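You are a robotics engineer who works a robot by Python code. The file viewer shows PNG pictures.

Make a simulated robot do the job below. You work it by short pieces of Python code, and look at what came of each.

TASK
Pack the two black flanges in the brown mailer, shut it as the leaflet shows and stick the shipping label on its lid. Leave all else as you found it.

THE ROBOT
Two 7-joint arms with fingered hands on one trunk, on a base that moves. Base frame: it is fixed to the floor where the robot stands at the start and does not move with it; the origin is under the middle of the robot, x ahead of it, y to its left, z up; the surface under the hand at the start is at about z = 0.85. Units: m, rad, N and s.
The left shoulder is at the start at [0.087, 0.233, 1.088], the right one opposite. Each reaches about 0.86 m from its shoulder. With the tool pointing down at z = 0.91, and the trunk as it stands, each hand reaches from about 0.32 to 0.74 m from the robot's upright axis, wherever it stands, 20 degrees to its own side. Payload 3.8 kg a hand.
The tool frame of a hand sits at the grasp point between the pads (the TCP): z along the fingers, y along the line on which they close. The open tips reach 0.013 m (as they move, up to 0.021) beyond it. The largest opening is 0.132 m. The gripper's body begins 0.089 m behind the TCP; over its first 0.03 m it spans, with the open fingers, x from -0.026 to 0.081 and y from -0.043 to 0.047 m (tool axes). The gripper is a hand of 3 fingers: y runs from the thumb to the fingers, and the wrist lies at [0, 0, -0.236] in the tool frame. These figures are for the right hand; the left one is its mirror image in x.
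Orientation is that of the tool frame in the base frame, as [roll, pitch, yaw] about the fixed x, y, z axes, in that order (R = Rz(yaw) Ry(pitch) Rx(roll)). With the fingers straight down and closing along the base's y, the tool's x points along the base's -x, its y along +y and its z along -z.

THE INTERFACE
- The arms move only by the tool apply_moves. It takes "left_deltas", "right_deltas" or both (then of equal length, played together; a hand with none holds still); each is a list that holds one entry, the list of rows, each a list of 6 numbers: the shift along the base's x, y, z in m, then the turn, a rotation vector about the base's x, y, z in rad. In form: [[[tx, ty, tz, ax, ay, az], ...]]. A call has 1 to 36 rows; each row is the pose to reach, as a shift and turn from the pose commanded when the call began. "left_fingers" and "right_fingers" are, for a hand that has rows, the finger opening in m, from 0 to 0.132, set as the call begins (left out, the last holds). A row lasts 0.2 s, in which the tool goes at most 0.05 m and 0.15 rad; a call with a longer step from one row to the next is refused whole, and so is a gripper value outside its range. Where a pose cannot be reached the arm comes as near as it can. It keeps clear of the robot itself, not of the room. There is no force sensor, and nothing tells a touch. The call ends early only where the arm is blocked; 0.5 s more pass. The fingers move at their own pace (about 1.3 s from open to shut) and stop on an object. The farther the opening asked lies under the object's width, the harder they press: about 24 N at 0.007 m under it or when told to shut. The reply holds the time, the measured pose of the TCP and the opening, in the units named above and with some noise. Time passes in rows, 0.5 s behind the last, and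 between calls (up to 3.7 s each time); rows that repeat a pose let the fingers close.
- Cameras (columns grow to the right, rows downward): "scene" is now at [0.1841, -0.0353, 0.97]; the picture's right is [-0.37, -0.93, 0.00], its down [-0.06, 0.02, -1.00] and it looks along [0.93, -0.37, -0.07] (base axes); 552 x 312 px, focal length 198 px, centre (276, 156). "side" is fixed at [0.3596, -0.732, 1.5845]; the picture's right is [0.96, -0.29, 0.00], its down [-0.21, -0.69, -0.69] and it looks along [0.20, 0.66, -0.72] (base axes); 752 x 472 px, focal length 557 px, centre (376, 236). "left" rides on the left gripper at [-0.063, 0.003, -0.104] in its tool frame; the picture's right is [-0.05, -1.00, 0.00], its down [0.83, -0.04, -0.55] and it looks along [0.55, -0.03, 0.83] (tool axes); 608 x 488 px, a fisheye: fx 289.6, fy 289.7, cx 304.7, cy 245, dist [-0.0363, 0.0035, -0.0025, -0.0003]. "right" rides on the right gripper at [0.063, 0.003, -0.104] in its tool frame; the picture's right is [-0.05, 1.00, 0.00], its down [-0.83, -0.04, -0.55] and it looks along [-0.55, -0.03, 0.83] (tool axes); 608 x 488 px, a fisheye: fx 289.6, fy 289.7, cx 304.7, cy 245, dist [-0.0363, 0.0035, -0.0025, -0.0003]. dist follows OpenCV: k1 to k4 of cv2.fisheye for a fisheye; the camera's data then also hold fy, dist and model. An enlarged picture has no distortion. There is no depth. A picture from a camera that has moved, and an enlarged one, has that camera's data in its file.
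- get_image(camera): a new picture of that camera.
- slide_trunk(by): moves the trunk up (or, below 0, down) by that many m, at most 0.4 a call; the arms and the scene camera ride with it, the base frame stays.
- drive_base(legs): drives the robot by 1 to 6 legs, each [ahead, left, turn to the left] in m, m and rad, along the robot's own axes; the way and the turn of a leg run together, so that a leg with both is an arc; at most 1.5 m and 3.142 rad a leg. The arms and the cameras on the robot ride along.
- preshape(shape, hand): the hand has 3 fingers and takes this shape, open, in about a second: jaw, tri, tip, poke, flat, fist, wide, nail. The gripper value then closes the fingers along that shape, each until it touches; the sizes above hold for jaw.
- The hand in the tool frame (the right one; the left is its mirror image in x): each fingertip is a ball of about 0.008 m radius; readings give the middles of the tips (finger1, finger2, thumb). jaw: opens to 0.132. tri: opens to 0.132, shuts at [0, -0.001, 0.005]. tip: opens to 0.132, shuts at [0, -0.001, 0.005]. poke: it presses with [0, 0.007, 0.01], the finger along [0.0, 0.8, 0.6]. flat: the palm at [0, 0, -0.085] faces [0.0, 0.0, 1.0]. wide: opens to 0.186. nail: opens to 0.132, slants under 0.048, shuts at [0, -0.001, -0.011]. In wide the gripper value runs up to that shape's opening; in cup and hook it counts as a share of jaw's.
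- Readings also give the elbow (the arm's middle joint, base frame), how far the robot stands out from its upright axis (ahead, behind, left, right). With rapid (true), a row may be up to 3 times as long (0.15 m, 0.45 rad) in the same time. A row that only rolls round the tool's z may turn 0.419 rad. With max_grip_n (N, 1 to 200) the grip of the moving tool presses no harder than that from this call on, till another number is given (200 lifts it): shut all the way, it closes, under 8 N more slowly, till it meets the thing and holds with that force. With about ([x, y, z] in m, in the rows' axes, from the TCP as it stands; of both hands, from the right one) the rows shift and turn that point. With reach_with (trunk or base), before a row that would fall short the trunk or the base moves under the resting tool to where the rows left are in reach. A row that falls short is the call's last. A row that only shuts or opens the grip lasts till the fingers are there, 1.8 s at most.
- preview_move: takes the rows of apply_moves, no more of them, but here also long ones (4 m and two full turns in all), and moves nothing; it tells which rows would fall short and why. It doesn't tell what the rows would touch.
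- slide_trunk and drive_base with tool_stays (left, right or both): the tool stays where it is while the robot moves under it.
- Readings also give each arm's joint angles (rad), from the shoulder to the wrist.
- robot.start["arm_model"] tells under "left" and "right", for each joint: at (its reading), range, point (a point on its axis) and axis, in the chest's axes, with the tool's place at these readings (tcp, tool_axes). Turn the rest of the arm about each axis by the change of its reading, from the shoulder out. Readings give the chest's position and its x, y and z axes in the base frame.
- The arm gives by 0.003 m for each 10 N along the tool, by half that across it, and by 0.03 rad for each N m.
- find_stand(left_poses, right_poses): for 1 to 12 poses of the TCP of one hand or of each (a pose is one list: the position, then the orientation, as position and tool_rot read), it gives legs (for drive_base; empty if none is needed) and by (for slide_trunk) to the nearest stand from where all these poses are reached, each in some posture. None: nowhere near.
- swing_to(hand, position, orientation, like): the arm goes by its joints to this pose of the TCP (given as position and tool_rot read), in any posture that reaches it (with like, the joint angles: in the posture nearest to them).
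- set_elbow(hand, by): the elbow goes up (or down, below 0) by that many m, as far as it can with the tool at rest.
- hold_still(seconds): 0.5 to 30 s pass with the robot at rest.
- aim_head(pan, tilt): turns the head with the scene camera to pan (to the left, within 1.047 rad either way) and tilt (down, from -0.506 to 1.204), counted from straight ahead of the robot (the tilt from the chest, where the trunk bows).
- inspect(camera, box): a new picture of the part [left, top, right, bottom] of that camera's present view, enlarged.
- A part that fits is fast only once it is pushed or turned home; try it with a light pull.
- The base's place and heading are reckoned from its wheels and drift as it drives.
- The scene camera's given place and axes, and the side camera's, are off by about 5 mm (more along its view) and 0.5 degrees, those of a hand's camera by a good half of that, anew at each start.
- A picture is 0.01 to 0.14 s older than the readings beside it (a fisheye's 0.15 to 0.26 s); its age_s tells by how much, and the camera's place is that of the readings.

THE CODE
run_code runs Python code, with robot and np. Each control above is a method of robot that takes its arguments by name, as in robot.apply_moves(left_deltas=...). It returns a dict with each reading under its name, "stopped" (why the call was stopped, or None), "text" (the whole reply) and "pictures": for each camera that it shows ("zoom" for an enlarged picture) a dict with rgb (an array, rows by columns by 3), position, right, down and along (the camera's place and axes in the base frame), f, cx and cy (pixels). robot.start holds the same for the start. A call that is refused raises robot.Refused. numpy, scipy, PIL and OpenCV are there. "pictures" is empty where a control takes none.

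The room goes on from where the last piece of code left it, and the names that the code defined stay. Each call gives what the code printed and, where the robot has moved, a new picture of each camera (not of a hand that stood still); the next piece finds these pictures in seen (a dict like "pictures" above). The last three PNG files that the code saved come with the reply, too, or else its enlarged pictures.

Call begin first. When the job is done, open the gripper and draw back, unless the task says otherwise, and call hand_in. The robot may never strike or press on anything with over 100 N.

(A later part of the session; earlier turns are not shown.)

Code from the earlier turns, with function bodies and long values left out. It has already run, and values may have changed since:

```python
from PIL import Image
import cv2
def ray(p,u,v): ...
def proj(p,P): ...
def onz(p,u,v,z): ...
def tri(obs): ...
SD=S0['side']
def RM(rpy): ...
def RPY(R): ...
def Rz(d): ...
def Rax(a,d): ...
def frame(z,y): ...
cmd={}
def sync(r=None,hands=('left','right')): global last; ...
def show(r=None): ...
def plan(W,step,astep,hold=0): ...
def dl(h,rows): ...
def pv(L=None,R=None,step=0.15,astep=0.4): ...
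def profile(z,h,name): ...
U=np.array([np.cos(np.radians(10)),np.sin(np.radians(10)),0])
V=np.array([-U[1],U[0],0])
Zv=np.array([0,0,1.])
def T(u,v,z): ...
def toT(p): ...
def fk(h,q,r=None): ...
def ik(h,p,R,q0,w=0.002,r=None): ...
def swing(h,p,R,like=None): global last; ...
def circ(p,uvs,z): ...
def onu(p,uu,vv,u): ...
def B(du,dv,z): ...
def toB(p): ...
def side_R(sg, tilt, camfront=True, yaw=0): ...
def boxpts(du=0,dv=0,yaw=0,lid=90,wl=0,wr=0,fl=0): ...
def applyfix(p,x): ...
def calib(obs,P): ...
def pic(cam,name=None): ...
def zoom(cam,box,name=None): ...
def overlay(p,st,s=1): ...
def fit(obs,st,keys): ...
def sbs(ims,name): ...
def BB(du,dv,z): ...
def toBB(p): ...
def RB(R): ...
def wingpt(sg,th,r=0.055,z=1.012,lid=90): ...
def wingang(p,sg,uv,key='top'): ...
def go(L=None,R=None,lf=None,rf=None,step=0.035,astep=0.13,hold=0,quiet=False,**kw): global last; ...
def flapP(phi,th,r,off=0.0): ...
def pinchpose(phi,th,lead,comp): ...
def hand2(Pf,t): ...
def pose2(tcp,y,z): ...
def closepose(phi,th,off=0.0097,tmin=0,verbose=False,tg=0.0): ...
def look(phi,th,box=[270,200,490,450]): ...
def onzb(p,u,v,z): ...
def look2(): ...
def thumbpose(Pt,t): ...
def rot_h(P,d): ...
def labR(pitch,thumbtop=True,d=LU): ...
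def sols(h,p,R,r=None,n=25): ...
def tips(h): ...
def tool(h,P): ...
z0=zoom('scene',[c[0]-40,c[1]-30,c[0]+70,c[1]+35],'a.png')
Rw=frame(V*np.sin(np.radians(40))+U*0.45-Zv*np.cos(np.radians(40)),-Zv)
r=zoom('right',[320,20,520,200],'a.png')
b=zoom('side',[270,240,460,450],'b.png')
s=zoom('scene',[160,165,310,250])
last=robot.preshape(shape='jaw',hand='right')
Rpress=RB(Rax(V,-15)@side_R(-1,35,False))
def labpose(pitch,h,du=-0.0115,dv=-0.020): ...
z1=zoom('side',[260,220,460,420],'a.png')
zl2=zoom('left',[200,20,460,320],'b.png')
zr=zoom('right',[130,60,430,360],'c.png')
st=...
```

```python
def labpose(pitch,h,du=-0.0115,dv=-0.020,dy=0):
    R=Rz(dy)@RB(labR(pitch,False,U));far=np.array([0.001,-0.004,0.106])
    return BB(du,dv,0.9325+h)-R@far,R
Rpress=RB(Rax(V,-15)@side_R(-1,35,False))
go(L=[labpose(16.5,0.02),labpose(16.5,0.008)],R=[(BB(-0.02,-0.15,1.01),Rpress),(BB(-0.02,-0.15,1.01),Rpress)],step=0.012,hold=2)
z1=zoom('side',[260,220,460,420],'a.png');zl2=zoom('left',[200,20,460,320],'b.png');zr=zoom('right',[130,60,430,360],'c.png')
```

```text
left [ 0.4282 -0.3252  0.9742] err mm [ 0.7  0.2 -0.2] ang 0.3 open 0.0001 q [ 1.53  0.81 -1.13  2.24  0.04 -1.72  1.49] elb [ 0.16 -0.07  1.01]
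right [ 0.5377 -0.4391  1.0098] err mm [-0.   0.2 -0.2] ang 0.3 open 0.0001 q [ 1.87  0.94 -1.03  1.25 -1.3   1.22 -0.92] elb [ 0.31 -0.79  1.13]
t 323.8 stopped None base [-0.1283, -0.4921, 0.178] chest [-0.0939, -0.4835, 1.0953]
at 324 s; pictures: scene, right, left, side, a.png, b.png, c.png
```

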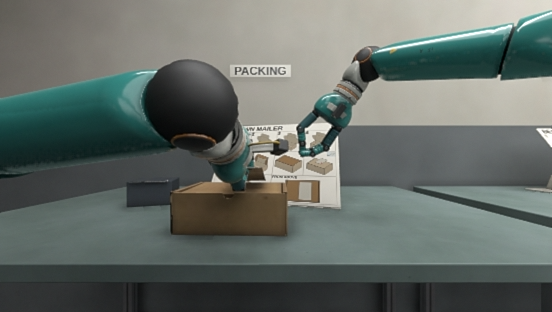

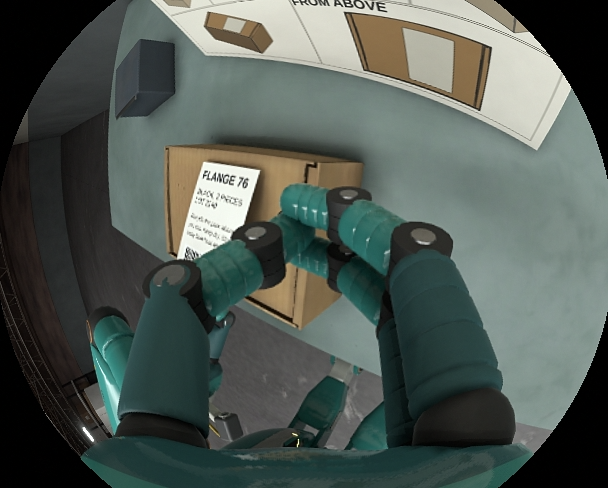

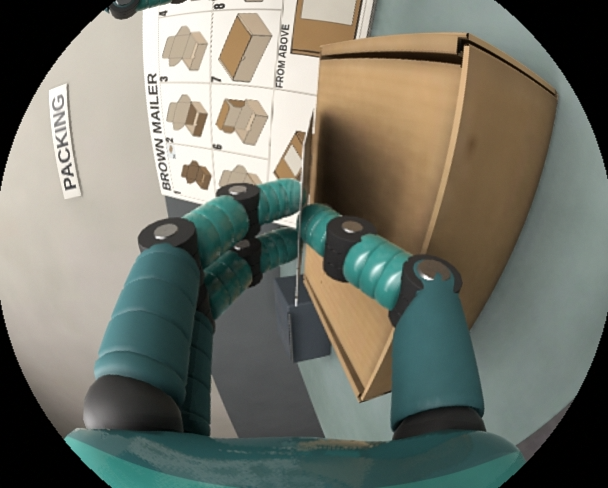

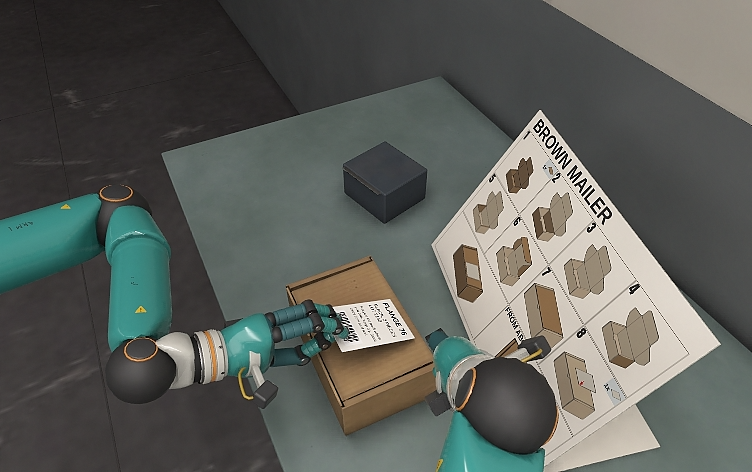

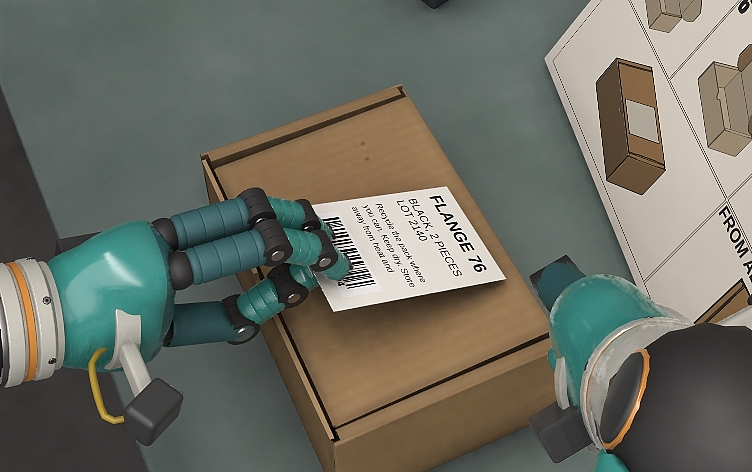

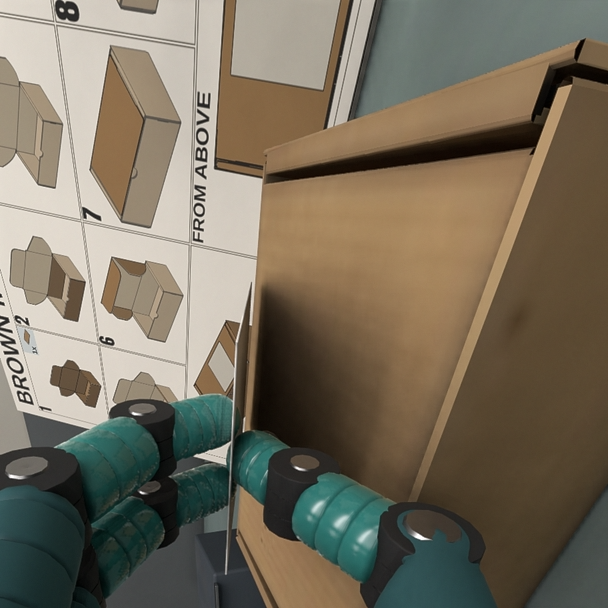

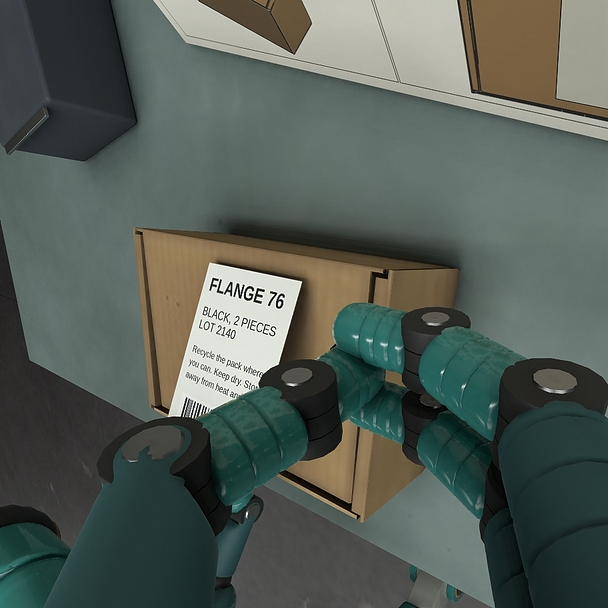

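```python
for k,o in dict(BR=[(z1,505,279),(zr,302,281),(zl2,252,282)],BL=[(z1,446,186),(zr,208,262)]).items():
    P,e=tri(o);print(k,toBB(P),e)
print('box BL',toBB(tri([(z1,402,85),(zr,134,228)])[0]))
for p_,pts_ in ((zr,[(134,228),(393,270),(363,522)]),(z1,[(402,85),(201,156),(333,446)])): print([onzb(p_,*uv,0.9335) for uv in pts_])
print('zr label',onzb(zr,302,281,0.941),onzb(zr,208,262,0.941),'side',onzb(z1,505,279,0.941),onzb(z1,446,186,0.941),onzb(z1,333,310,0.977))
```

```text
BR [-0.0107 -0.0573  0.9402] [array([2.3, 2.2]), array([-0.3,  1.3]), array([-1.2,  3.7])]
BL [-0.011   0.0202  0.9393] [array([ 0.7, -1.8]), array([1.5, 1.4])]
box BL [0.0011 0.109  0.9355]
[array([0.0018, 0.1145, 0.9335]), array([ 0.0021, -0.1075,  0.9335]), array([-0.1407, -0.1074,  0.9335])]
[array([0.0007, 0.1097, 0.9335]), array([-0.1383,  0.1099,  0.9335]), array([-0.1392, -0.104 ,  0.9335])]
zr label [-0.0099 -0.0582  0.941 ] [-0.0101  0.0193  0.941 ] side [-0.0115 -0.0558  0.941 ] [-0.0126  0.0181  0.941 ] [-0.1159 -0.0537  0.977 ]
at 324 s; pictures: none, as the robot has not moved
```

```python
go(L=[labpose(16.5,0.0)],step=0.003,hold=1)
ft=np.array([-0.012,0.001,0.004])
def presspose(du,dv,z,R=None):
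    R=Rpress if R is None else R
    return BB(du,dv,z)-R@ft,R
pv(R=[presspose(-0.022,-0.06,0.98),presspose(-0.022,-0.019,0.96),presspose(-0.022,-0.019,0.944)])
go(R=[presspose(-0.022,-0.06,0.985),presspose(-0.022,-0.019,0.962)],step=0.02,quiet=True)
go(R=[presspose(-0.022,-0.019,0.9445)],step=0.004,hold=1);print([toBB(t) for t in tips('right')])
zl2=zoom('left',[200,20,460,320],'b.png');zr=zoom('right',[130,60,430,360],'c.png')
```

```text
left [ 0.4278 -0.3253  0.9659] err mm [ 0.3  0.1 -0.5] ang 0.3 open 0.0001 q [ 1.51  0.81 -1.14  2.24  0.02 -1.71  1.5 ] elb [ 0.17 -0.07  1.01]
right [ 0.5377 -0.4393  1.0096] err mm [-0.  -0.  -0.4] ang 0.2 open 0.0001 q [ 1.87  0.94 -1.03  1.25 -1.3   1.22 -0.92] elb [ 0.31 -0.79  1.13]
t 324.7 stopped None base [-0.1283, -0.4921, 0.178] chest [-0.0939, -0.4835, 1.0953]
every row is in reach
right fingertips at the last pose, as now bent (base frame): [[0.539, -0.306, 0.951], [0.516, -0.309, 0.945], [0.526, -0.306, 0.951]]
left [ 0.4278 -0.3252  0.9659] err mm [ 0.3  0.2 -0.5] ang 0.3 open 0.0001 q [ 1.51  0.81 -1.14  2.24  0.02 -1.71  1.5 ] elb [ 0.17 -0.07  1.01]
right [ 0.528  -0.3097  0.9521] err mm [1.1 0.2 0.8] ang 0.3 open 0.0001 q [ 1.9   0.61 -1.12  1.05 -1.43  1.09 -0.84] elb [ 0.32 -0.69  1.1 ]
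t 328.0 stopped None base [-0.1283, -0.4921, 0.178] chest [-0.0939, -0.4835, 1.0953]
[array([ 0.0021, -0.0182,  0.9525]), array([-0.0209, -0.0191,  0.9466]), array([-0.0106, -0.0176,  0.9529])]
at 328 s; pictures: scene, right, left, side, b.png, c.png
```

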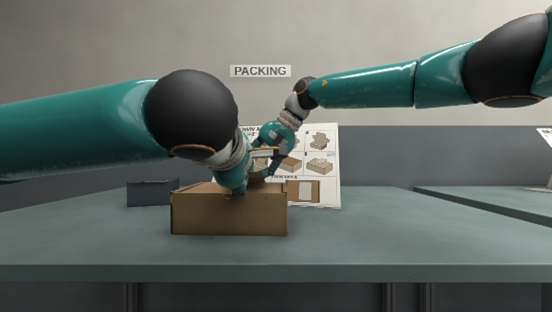

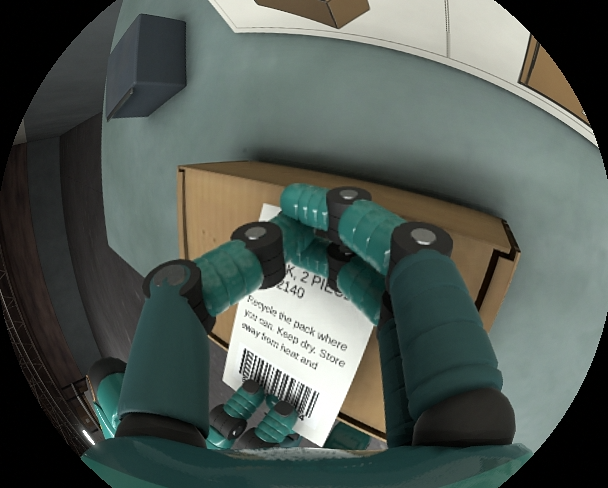

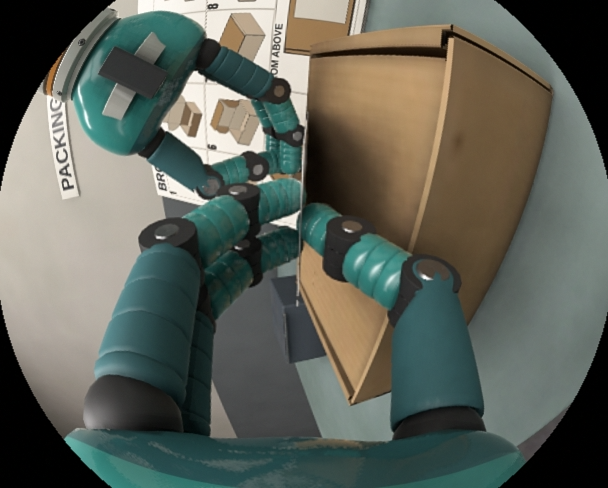

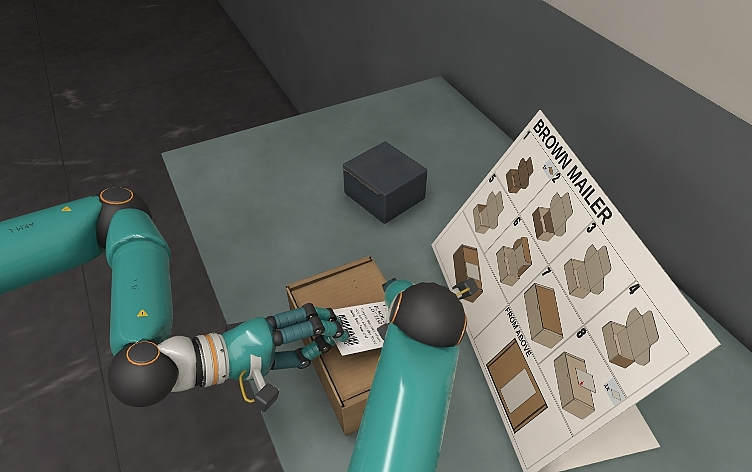

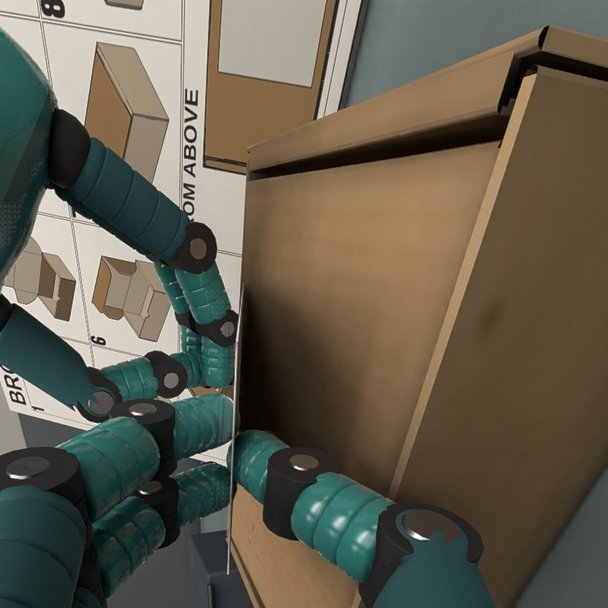

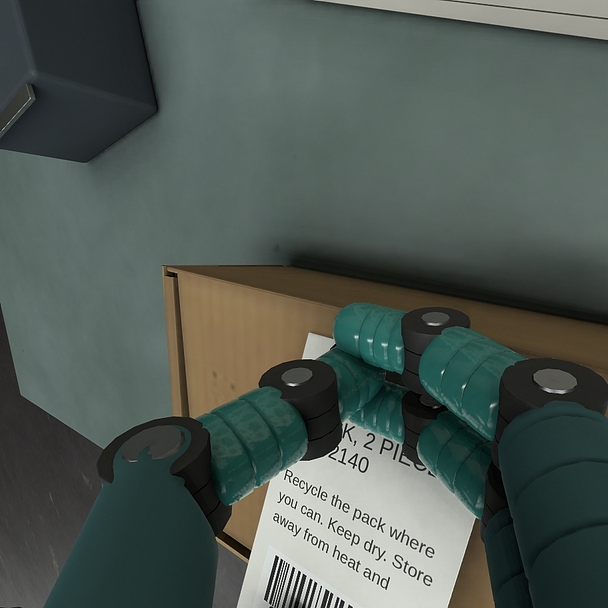

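```python
go(R=[presspose(-0.022,-0.019,0.942)],step=0.002,hold=1,quiet=True);print([toBB(t) for t in tips('right')])
p,R_=cmd['left'];ub=Rz(st['yaw'])@U
go(L=[(p+0.003*Zv,R_)],lf=0.012,hold=3,quiet=True)
go(L=[(p+0.003*Zv-0.012*ub,R_),(p-0.003*Zv-0.028*ub,R_),(p-0.003*Zv-0.05*ub,R_)],step=0.003,hold=2)
print([toBB(t) for t in tips('right')])
zl2=zoom('left',[200,20,460,320],'b.png');zr=zoom('right',[130,130,450,450],'c.png')
```

```text
[array([ 0.0016, -0.0184,  0.9505]), array([-0.0221, -0.0184,  0.9454]), array([-0.0112, -0.0179,  0.9509])]
left [ 0.3773 -0.3329  0.9628] err mm [-0.8 -0.  -0.6] ang 0.4 open 0.0126 q [ 1.49  0.78 -1.18  2.39 -0.03 -1.88  1.51] elb [ 0.16 -0.07  1.  ]
right [ 0.5276 -0.3103  0.948 ] err mm [ 0.7 -0.4 -0.8] ang 0.1 open 0.0001 q [ 1.9   0.61 -1.12  1.05 -1.43  1.08 -0.84] elb [ 0.32 -0.68  1.1 ]
t 334.1 stopped None base [-0.1283, -0.4921, 0.178] chest [-0.0939, -0.4835, 1.0954]
[array([ 0.0016, -0.0187,  0.9484]), array([-0.0221, -0.0188,  0.9433]), array([-0.0111, -0.0182,  0.9488])]
at 334 s; pictures: scene, left, side, b.png, c.png
```

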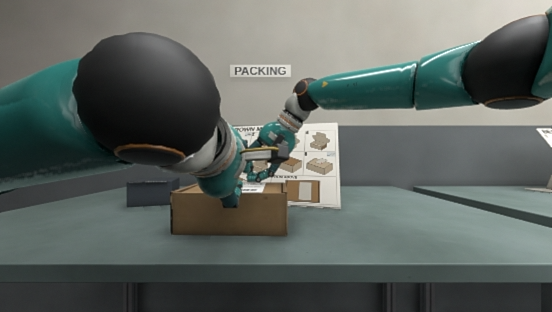

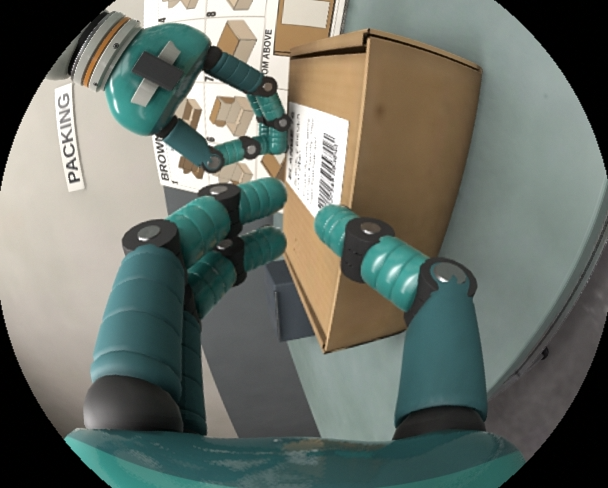

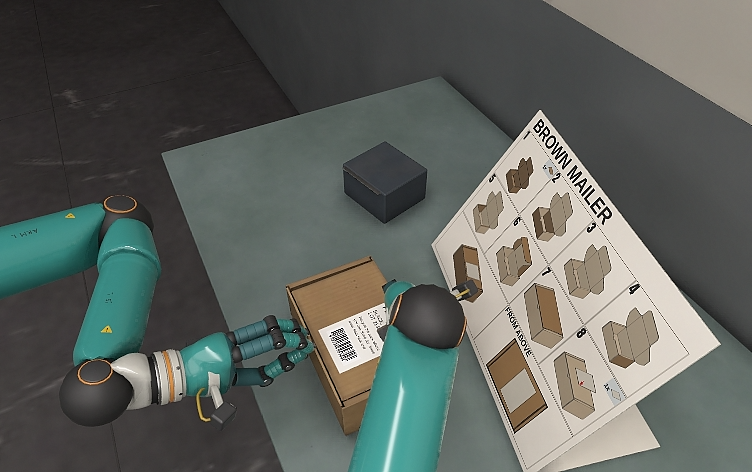

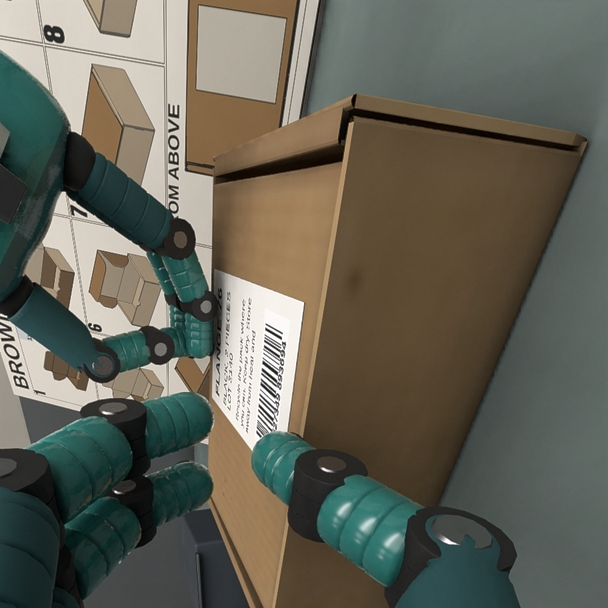

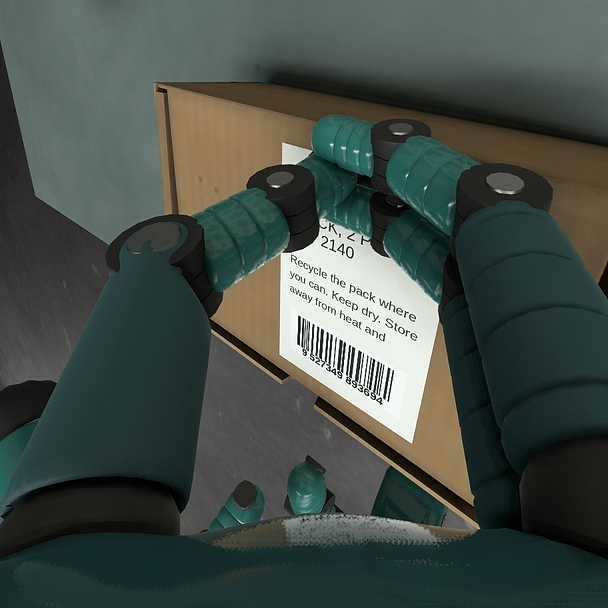

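```python
p,R_=cmd['left']
pv(L=[(p+0.03*Zv+0.05*V,R_),(BB(-0.13,0.20,1.02),Rz(10)@R_)])
go(L=[(p+0.03*Zv+0.05*V,R_),(BB(-0.13,0.20,1.02),Rz(10)@R_)],step=0.025,quiet=True)
def press(du,dv,depth=0.0045,hold=5):
    zc=0.9435+0.02*du
    go(R=[presspose(du,dv,zc+0.008)],step=0.015,quiet=True)
    go(R=[presspose(du,dv,zc-depth)],step=0.003,hold=hold,quiet=True)
    print(du,dv,'tip',toBB(tips('right')[1]),'cmd z',round(zc-depth,4),'tcp err',np.round((np.array(last['right_position'])-cmd['right'][0])*1000,1))
    z=zoom('scene',[160,150,310,250])
    go(R=[presspose(du,dv,zc+0.008)],step=0.006,quiet=True);return z['rgb']
go(R=[presspose(-0.022,-0.019,0.9385)],step=0.002,hold=5,quiet=True);print(toBB(tips('right')[1]),np.round((np.array(last['right_position'])-cmd['right'][0])*1000,1))
go(R=[presspose(-0.022,-0.019,0.952)],step=0.005,quiet=True)
i1=press(-0.067,-0.019)
z=zoom('scene',[160,150,310,250])
sbs([cv2.resize(i,None,fx=1.6,fy=1.6,interpolation=cv2.INTER_CUBIC) for i in (i1,z['rgb'])],'a.png')
```

```text
every row is in reach
left fingertips at the last pose, as now bent (base frame): [[0.389, -0.118, 1.032], [0.381, -0.096, 1.032], [0.376, -0.11, 1.004]]
[-0.0221 -0.0177  0.9415] [0.5 0.7 0.9]
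-0.067 -0.019 tip [-0.0686 -0.0178  0.9399] cmd z 0.9377 tcp err [-1.   0.3  0.1]
at 344 s; pictures: scene, right, left, side, a.png
```

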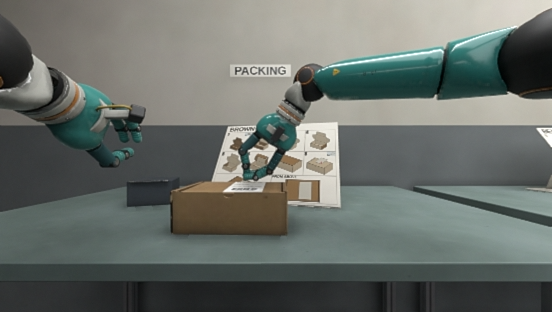

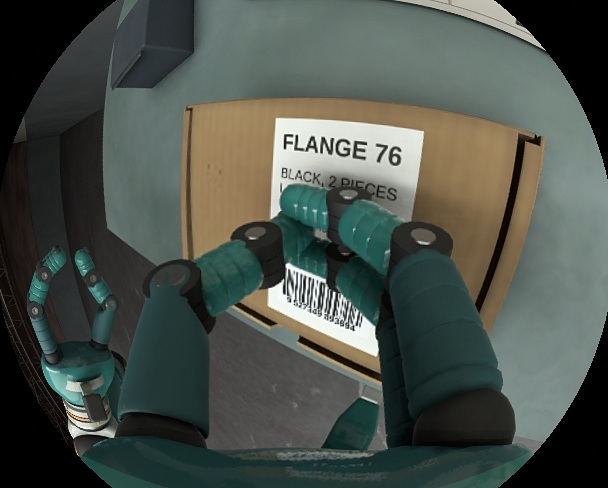

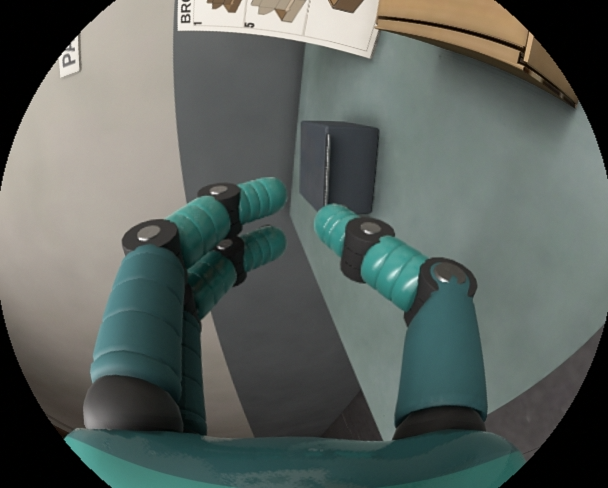

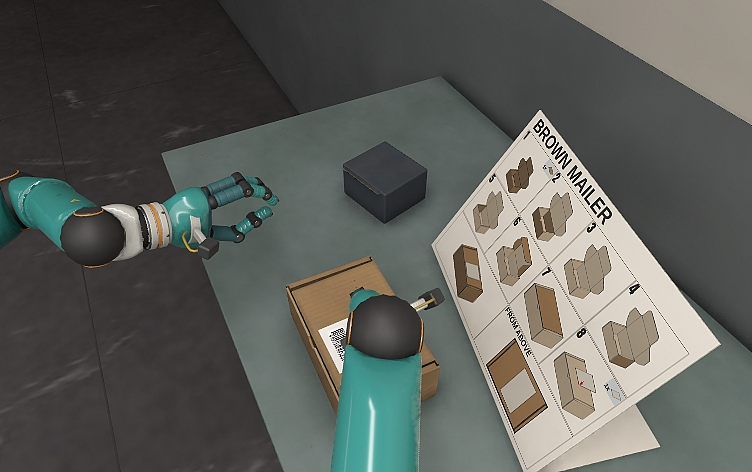

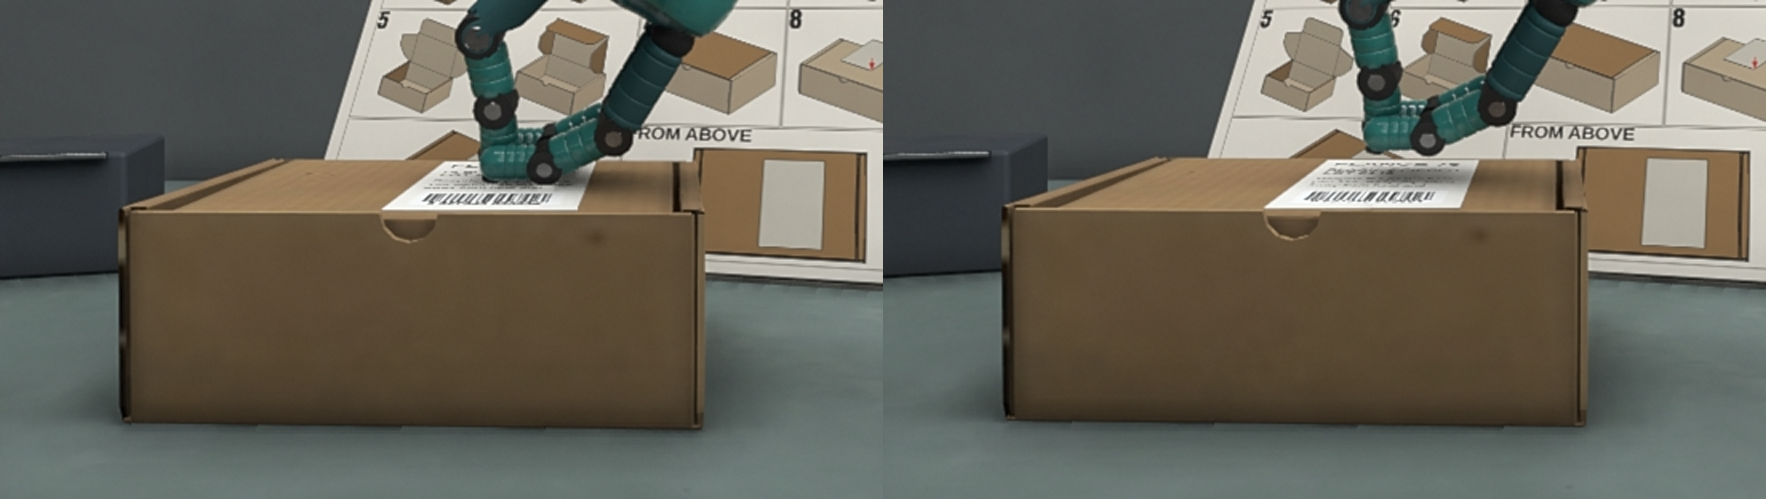

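```python
dd=0.8*U+0.6*V
R2=frame(dd*np.sin(np.radians(22))-Zv*np.cos(np.radians(22)),-Zv)
def pp(du,dv,z): return BB(du,dv,z)-R2@np.array([0,0,0.004]),R2
pv(R=[pp(-0.067,-0.019,0.965),pp(-0.03,-0.003,0.935),pp(-0.105,-0.035,0.935)])
go(R=[pp(-0.067,-0.019,0.965),pp(-0.067,-0.019,0.950)],step=0.01,hold=1)
for zc in (0.940,0.937,0.934):
    go(R=[pp(-0.067,-0.019,zc)],step=0.003,hold=3,quiet=True)
    print(zc,[toBB(t)[2].round(4) for t in tips('right')],np.round((np.array(last['right_position'])-cmd['right'][0])*1000,1))
z=zoom('scene',[160,150,310,250]);Image.fromarray(cv2.resize(z['rgb'],None,fx=2,fy=2,interpolation=cv2.INTER_CUBIC)).save('a.png')
go(R=[pp(-0.067,-0.019,0.952)],step=0.005,quiet=True)
```

```text
every row is in reach
right fingertips at the last pose, as now bent (base frame): [[0.445, -0.346, 0.935], [0.428, -0.329, 0.936], [0.438, -0.336, 0.938]]
left [ 0.3767 -0.11    1.0197] err mm [-0.  -0.4 -0.3] ang 0.1 open 0.0127 q [ 0.91  1.2  -0.31  2.44  0.23 -1.52  1.18] elb [0.   0.05 0.99]
right [ 0.471  -0.3176  0.9523] err mm [ 0.3  0.2 -1.4] ang 0.3 open 0.0001 q [ 2.09  0.59 -1.32  1.29 -1.62  1.28  0.53] elb [ 0.31 -0.66  1.15]
t 346.1 stopped None base [-0.1283, -0.4921, 0.178] chest [-0.0934, -0.4836, 1.0955]
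0.94 [np.float64(0.9389), np.float64(0.94), np.float64(0.9423)] [ 0.8  0.6 -1.6]
0.937 [np.float64(0.9372), np.float64(0.9383), np.float64(0.9406)] [ 0.   0.7 -0.3]
0.934 [np.float64(0.9365), np.float64(0.9365), np.float64(0.9388)] [-0.6  0.5  0.9]
at 350 s; pictures: scene, right, side, a.png
```

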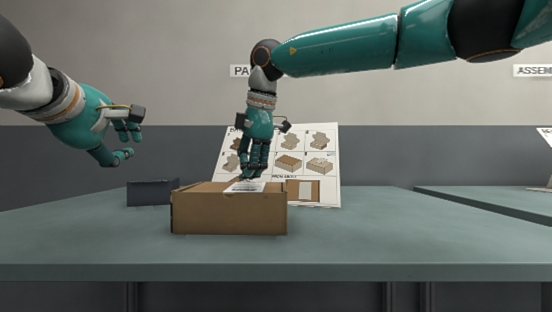

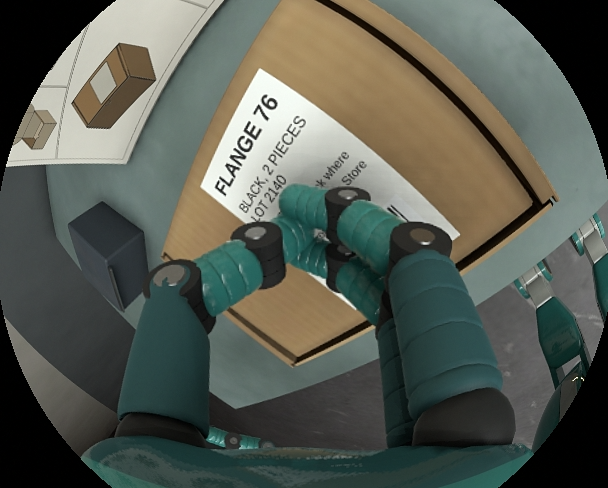

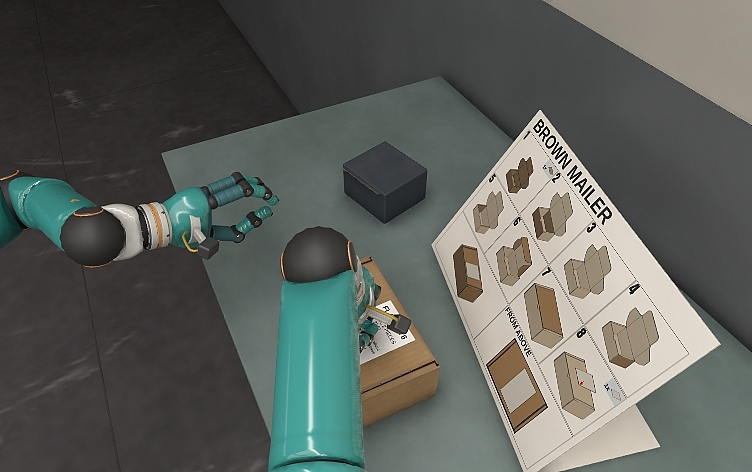

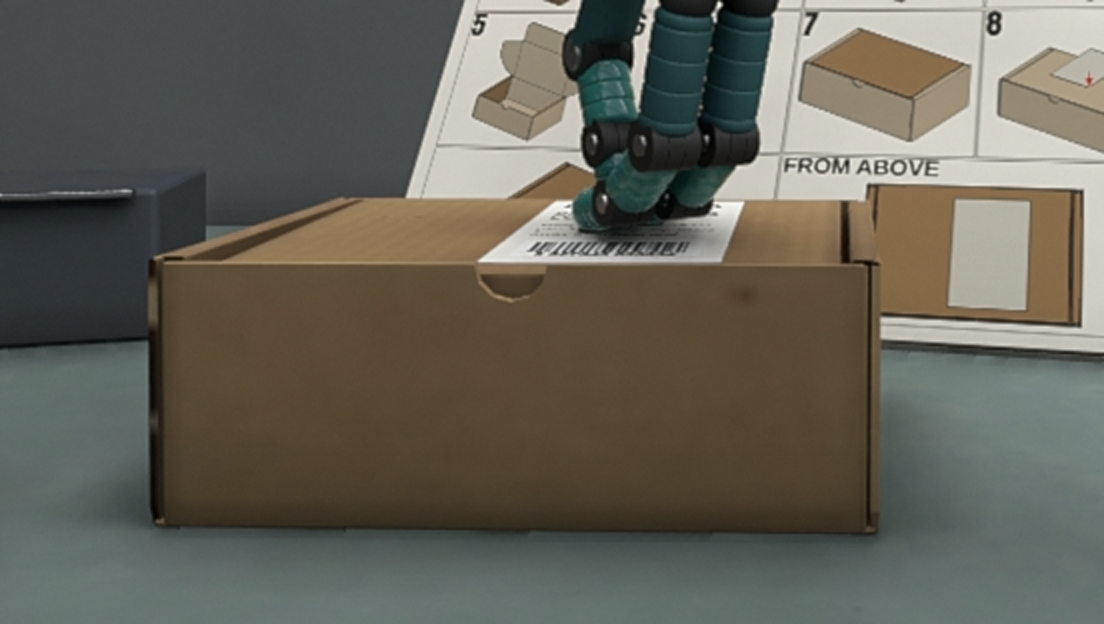

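```python
for du,dv in [(-0.032,-0.002),(-0.032,-0.037),(-0.104,-0.037),(-0.104,-0.002),(-0.067,-0.019)]:
    zc=0.9335+0.025*(du+0.067)-(0.001 if du==-0.067 else 0)
    go(R=[pp(du,dv,0.951)],step=0.015,quiet=True)
    e0=(np.array(last['right_position'])-cmd['right'][0])[2]
    go(R=[pp(du,dv,zc)],step=0.004,hold=6,quiet=True)
    print(du,dv,[float(toBB(t)[2].round(4)) for t in tips('right')],'give mm',round(((np.array(last['right_position'])-cmd['right'][0])[2]-e0)*1000,1))
    go(R=[pp(du,dv,0.951)],step=0.007,quiet=True)
go(R=[pp(-0.075,-0.03,1.0),pp(-0.10,-0.12,1.05)],rf=0.12,hold=2)
zr=zoom('right',[150,100,450,400],'a.png')
z1=zoom('side',[270,240,460,450],'b.png')
z=zoom('scene',[160,160,310,250]);Image.fromarray(cv2.resize(z['rgb'],None,fx=2,fy=2,interpolation=cv2.INTER_CUBIC)).save('c.png')
```

```text
-0.032 -0.002 [0.9396, 0.9397, 0.942] give mm 5.0
-0.032 -0.037 [0.9383, 0.9383, 0.9406] give mm 2.9
-0.104 -0.037 [0.9377, 0.9378, 0.9401] give mm 4.6
-0.104 -0.002 [0.9372, 0.9373, 0.9396] give mm 3.9
-0.067 -0.019 [0.938, 0.9381, 0.9404] give mm 4.8
left [ 0.3766 -0.1089  1.0204] err mm [-0.1  0.7  0.4] ang 0.2 open 0.0127 q [ 0.9   1.2  -0.32  2.44  0.22 -1.51  1.19] elb [-0.    0.05  0.99]
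right [ 0.4511 -0.4237  1.0522] err mm [-2.  -1.1 -1.5] ang 0.3 open 0.1195 q [ 2.15  0.92 -1.21  1.57 -1.49  1.44  0.52] elb [ 0.3  -0.76  1.2 ]
t 373.9 stopped None base [-0.1283, -0.4921, 0.178] chest [-0.0944, -0.4837, 1.0978]
at 374 s; pictures: scene, right, side, a.png, b.png, c.png
```

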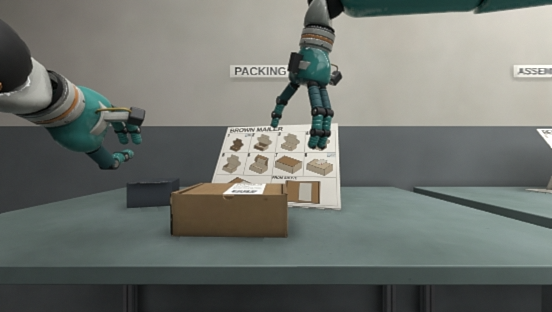

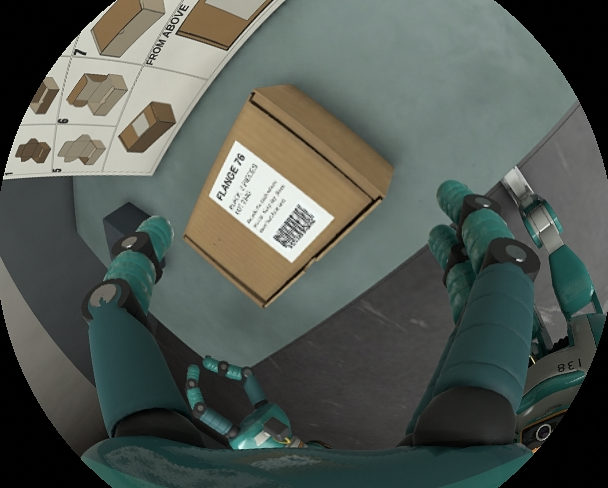

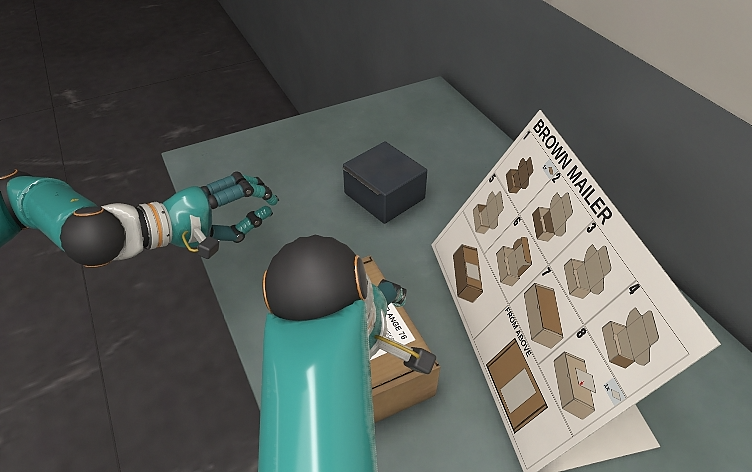

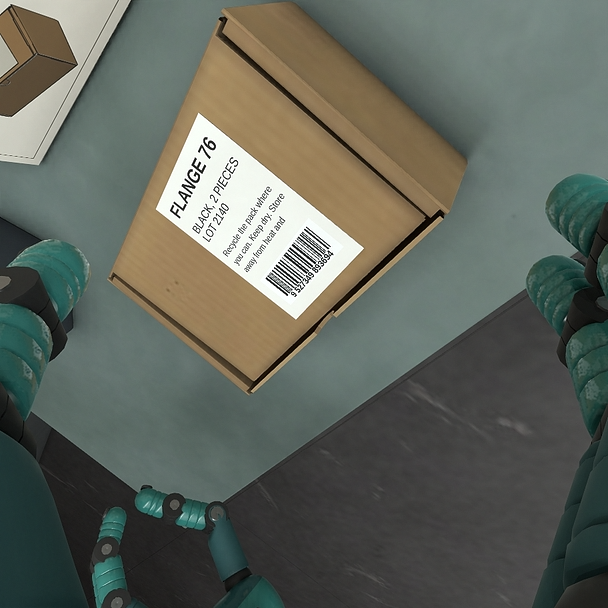

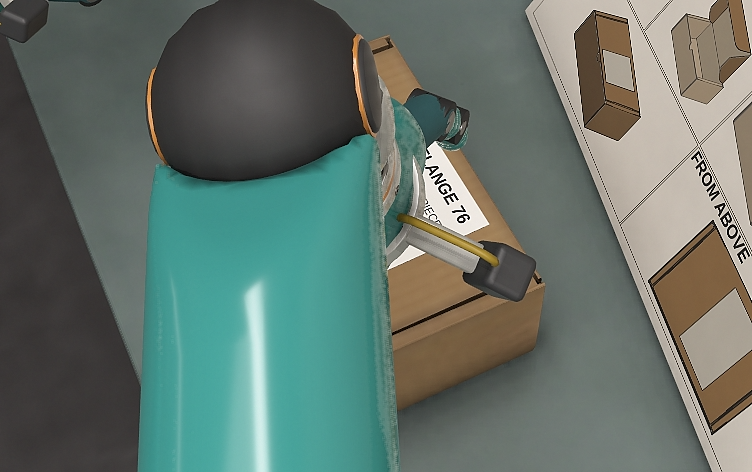

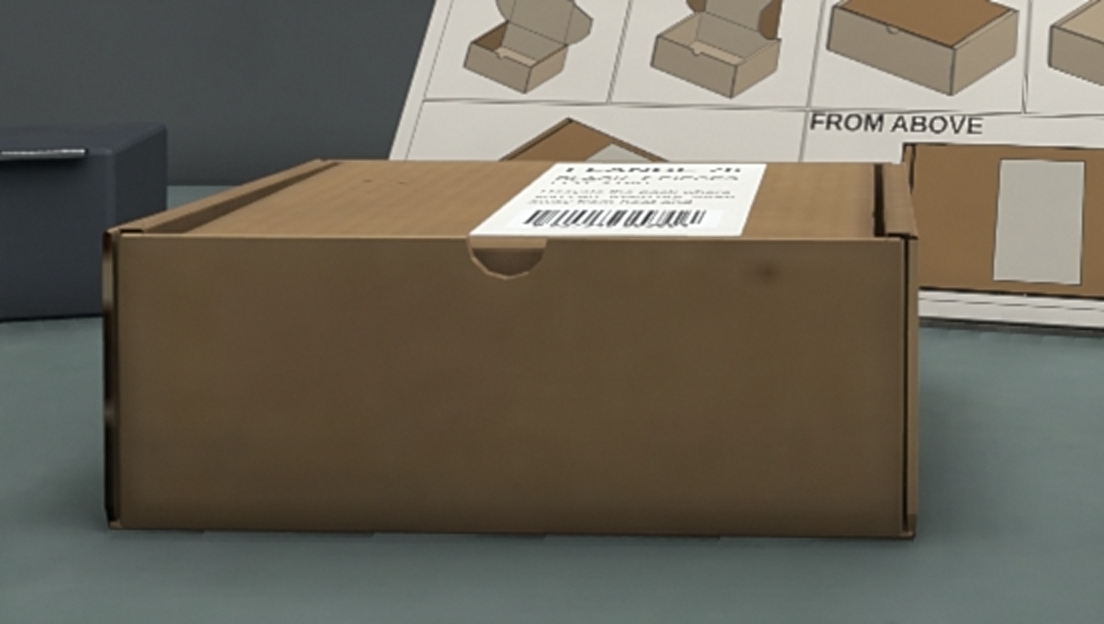

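```python
pl,Rl_=cmd['left']
WR=[(BB(-0.17,-0.33,1.08),R2)];WL=[(pl+0.06*V+0.04*Zv,Rl_)]
pv(L=WL,R=WR)
go(L=WL,R=WR,lf=0.132,rf=0.132)
last=robot.hold_still(seconds=10)
z1=zoom('side',[270,240,460,450],'b.png')
print([onzb(z1,*uv,0.932) for uv in [(196,104),(390,36),(546,287),(325,381)]])
b=pic('side');sbs([SD['rgb'],b['rgb']],'a.png')
z=zoom('scene',[160,160,310,250]);Image.fromarray(cv2.resize(z['rgb'],None,fx=2,fy=2,interpolation=cv2.INTER_CUBIC)).save('c.png')
```

```text
every row is in reach
left fingertips at the last pose, as now bent (base frame): [[0.379, -0.059, 1.072], [0.371, -0.036, 1.072], [0.366, -0.051, 1.044]]
right fingertips at the last pose, as now bent (base frame): [[0.383, -0.692, 1.049], [0.367, -0.674, 1.049], [0.461, -0.591, 1.102]]
left [ 0.3671 -0.0506  1.0597] err mm [ 0.8 -0.1 -0.3] ang 0.2 open 0.1312 q [ 0.7   1.38 -0.02  2.38  0.44 -1.32  1.15] elb [-0.05  0.07  1.03]
right [ 0.4161 -0.6379  1.08  ] err mm [-0.2  1.7  0. ] ang 0.3 open 0.131 q [ 2.    1.55 -1.06  1.9  -1.28  1.49  0.25] elb [ 0.2  -0.94  1.2 ]
t 375.8 stopped None base [-0.1283, -0.4921, 0.178] chest [-0.0942, -0.4847, 1.101]
[array([-0.1394,  0.1113,  0.932 ]), array([0.0016, 0.1107, 0.932 ]), array([ 0.0011, -0.1057,  0.932 ]), array([-0.1387, -0.1042,  0.932 ])]
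at 386 s; pictures: scene, right, left, side, b.png, a.png, c.png
```

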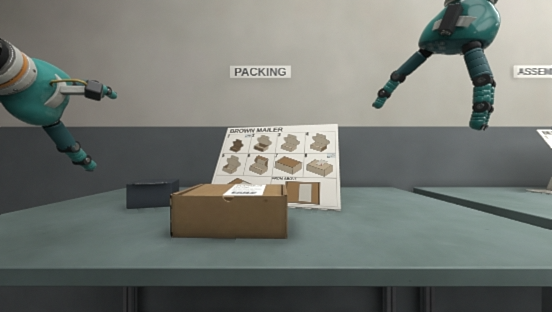

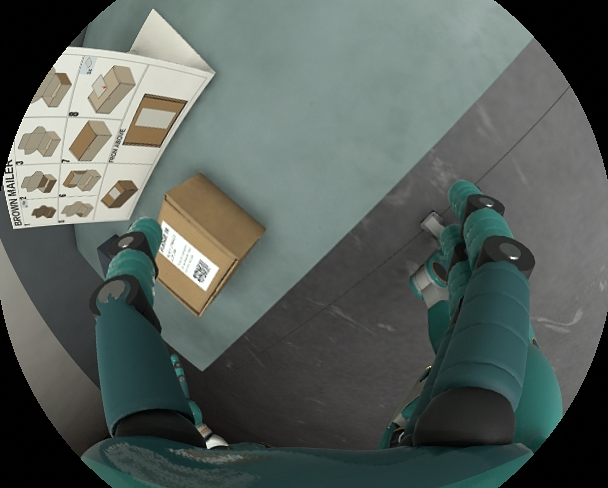

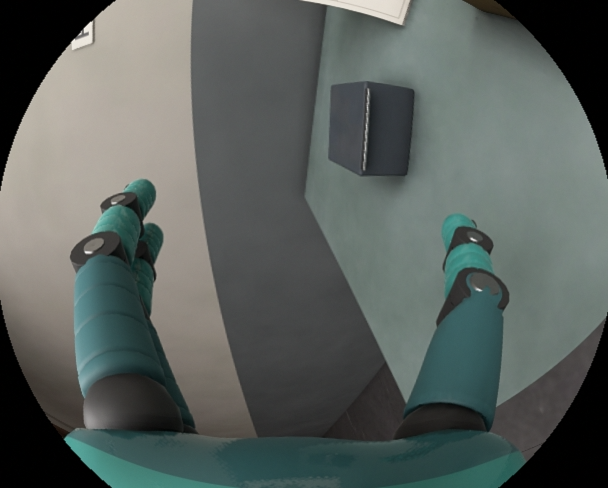

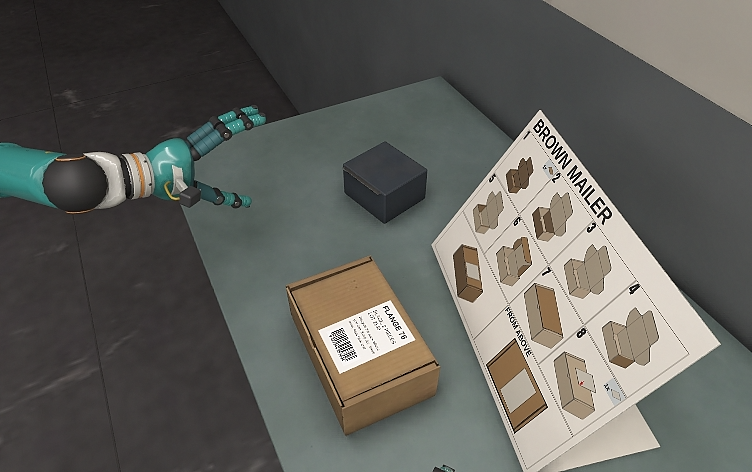

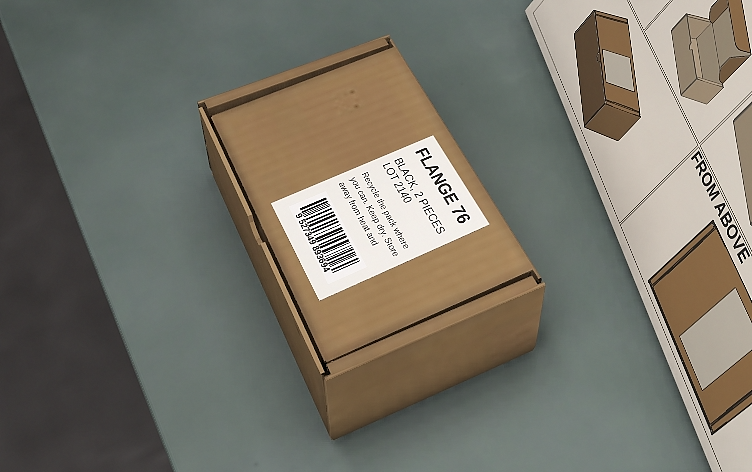

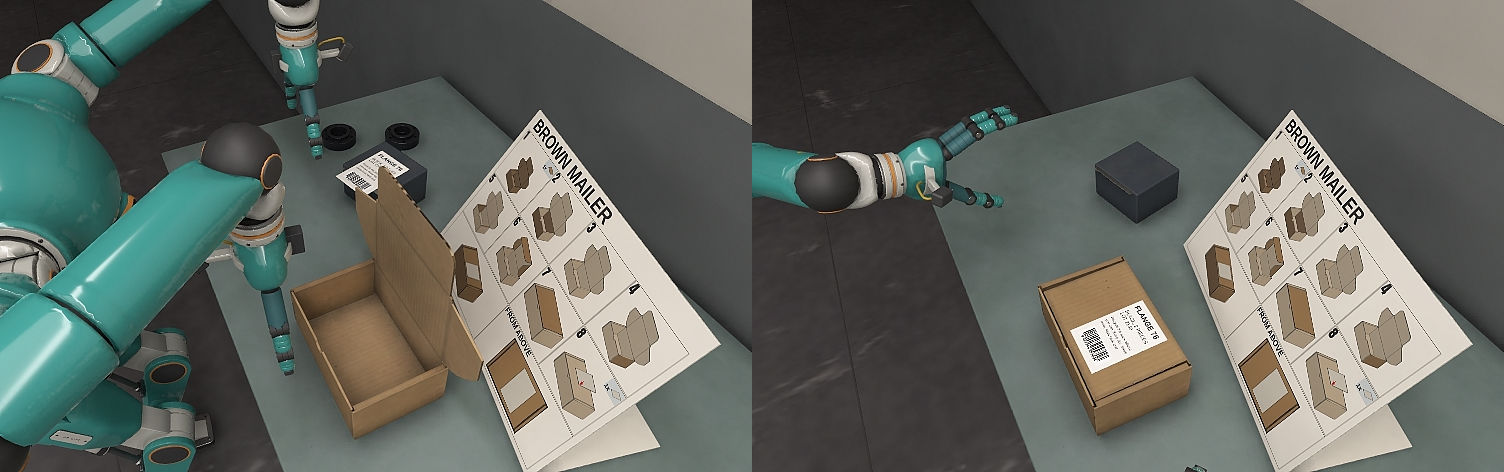

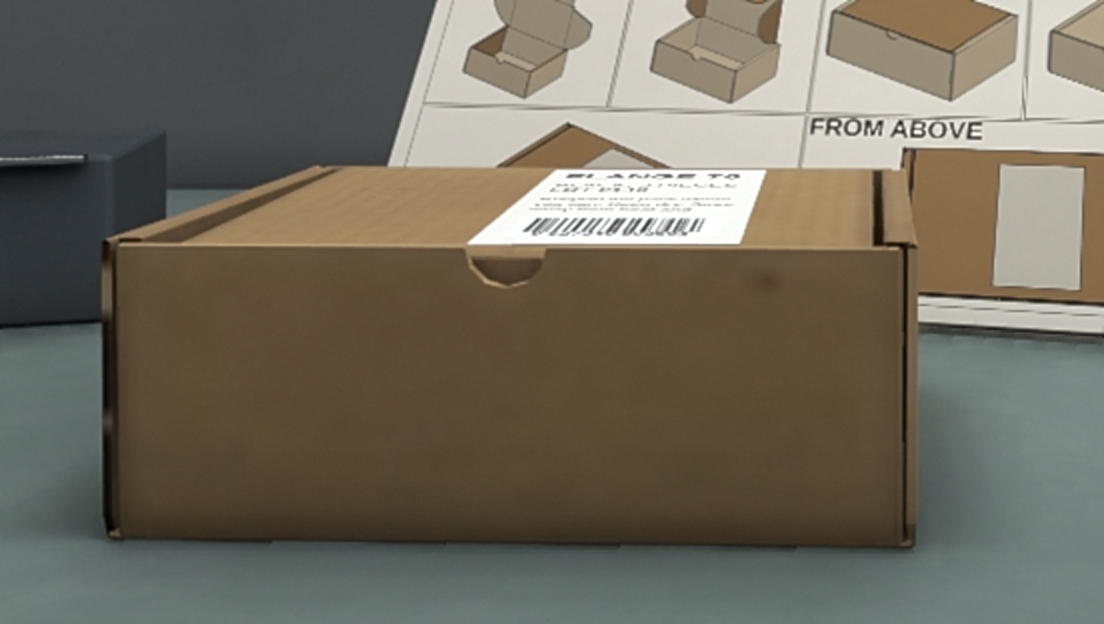

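Request:
hand_in()

```text
Handed in.
```

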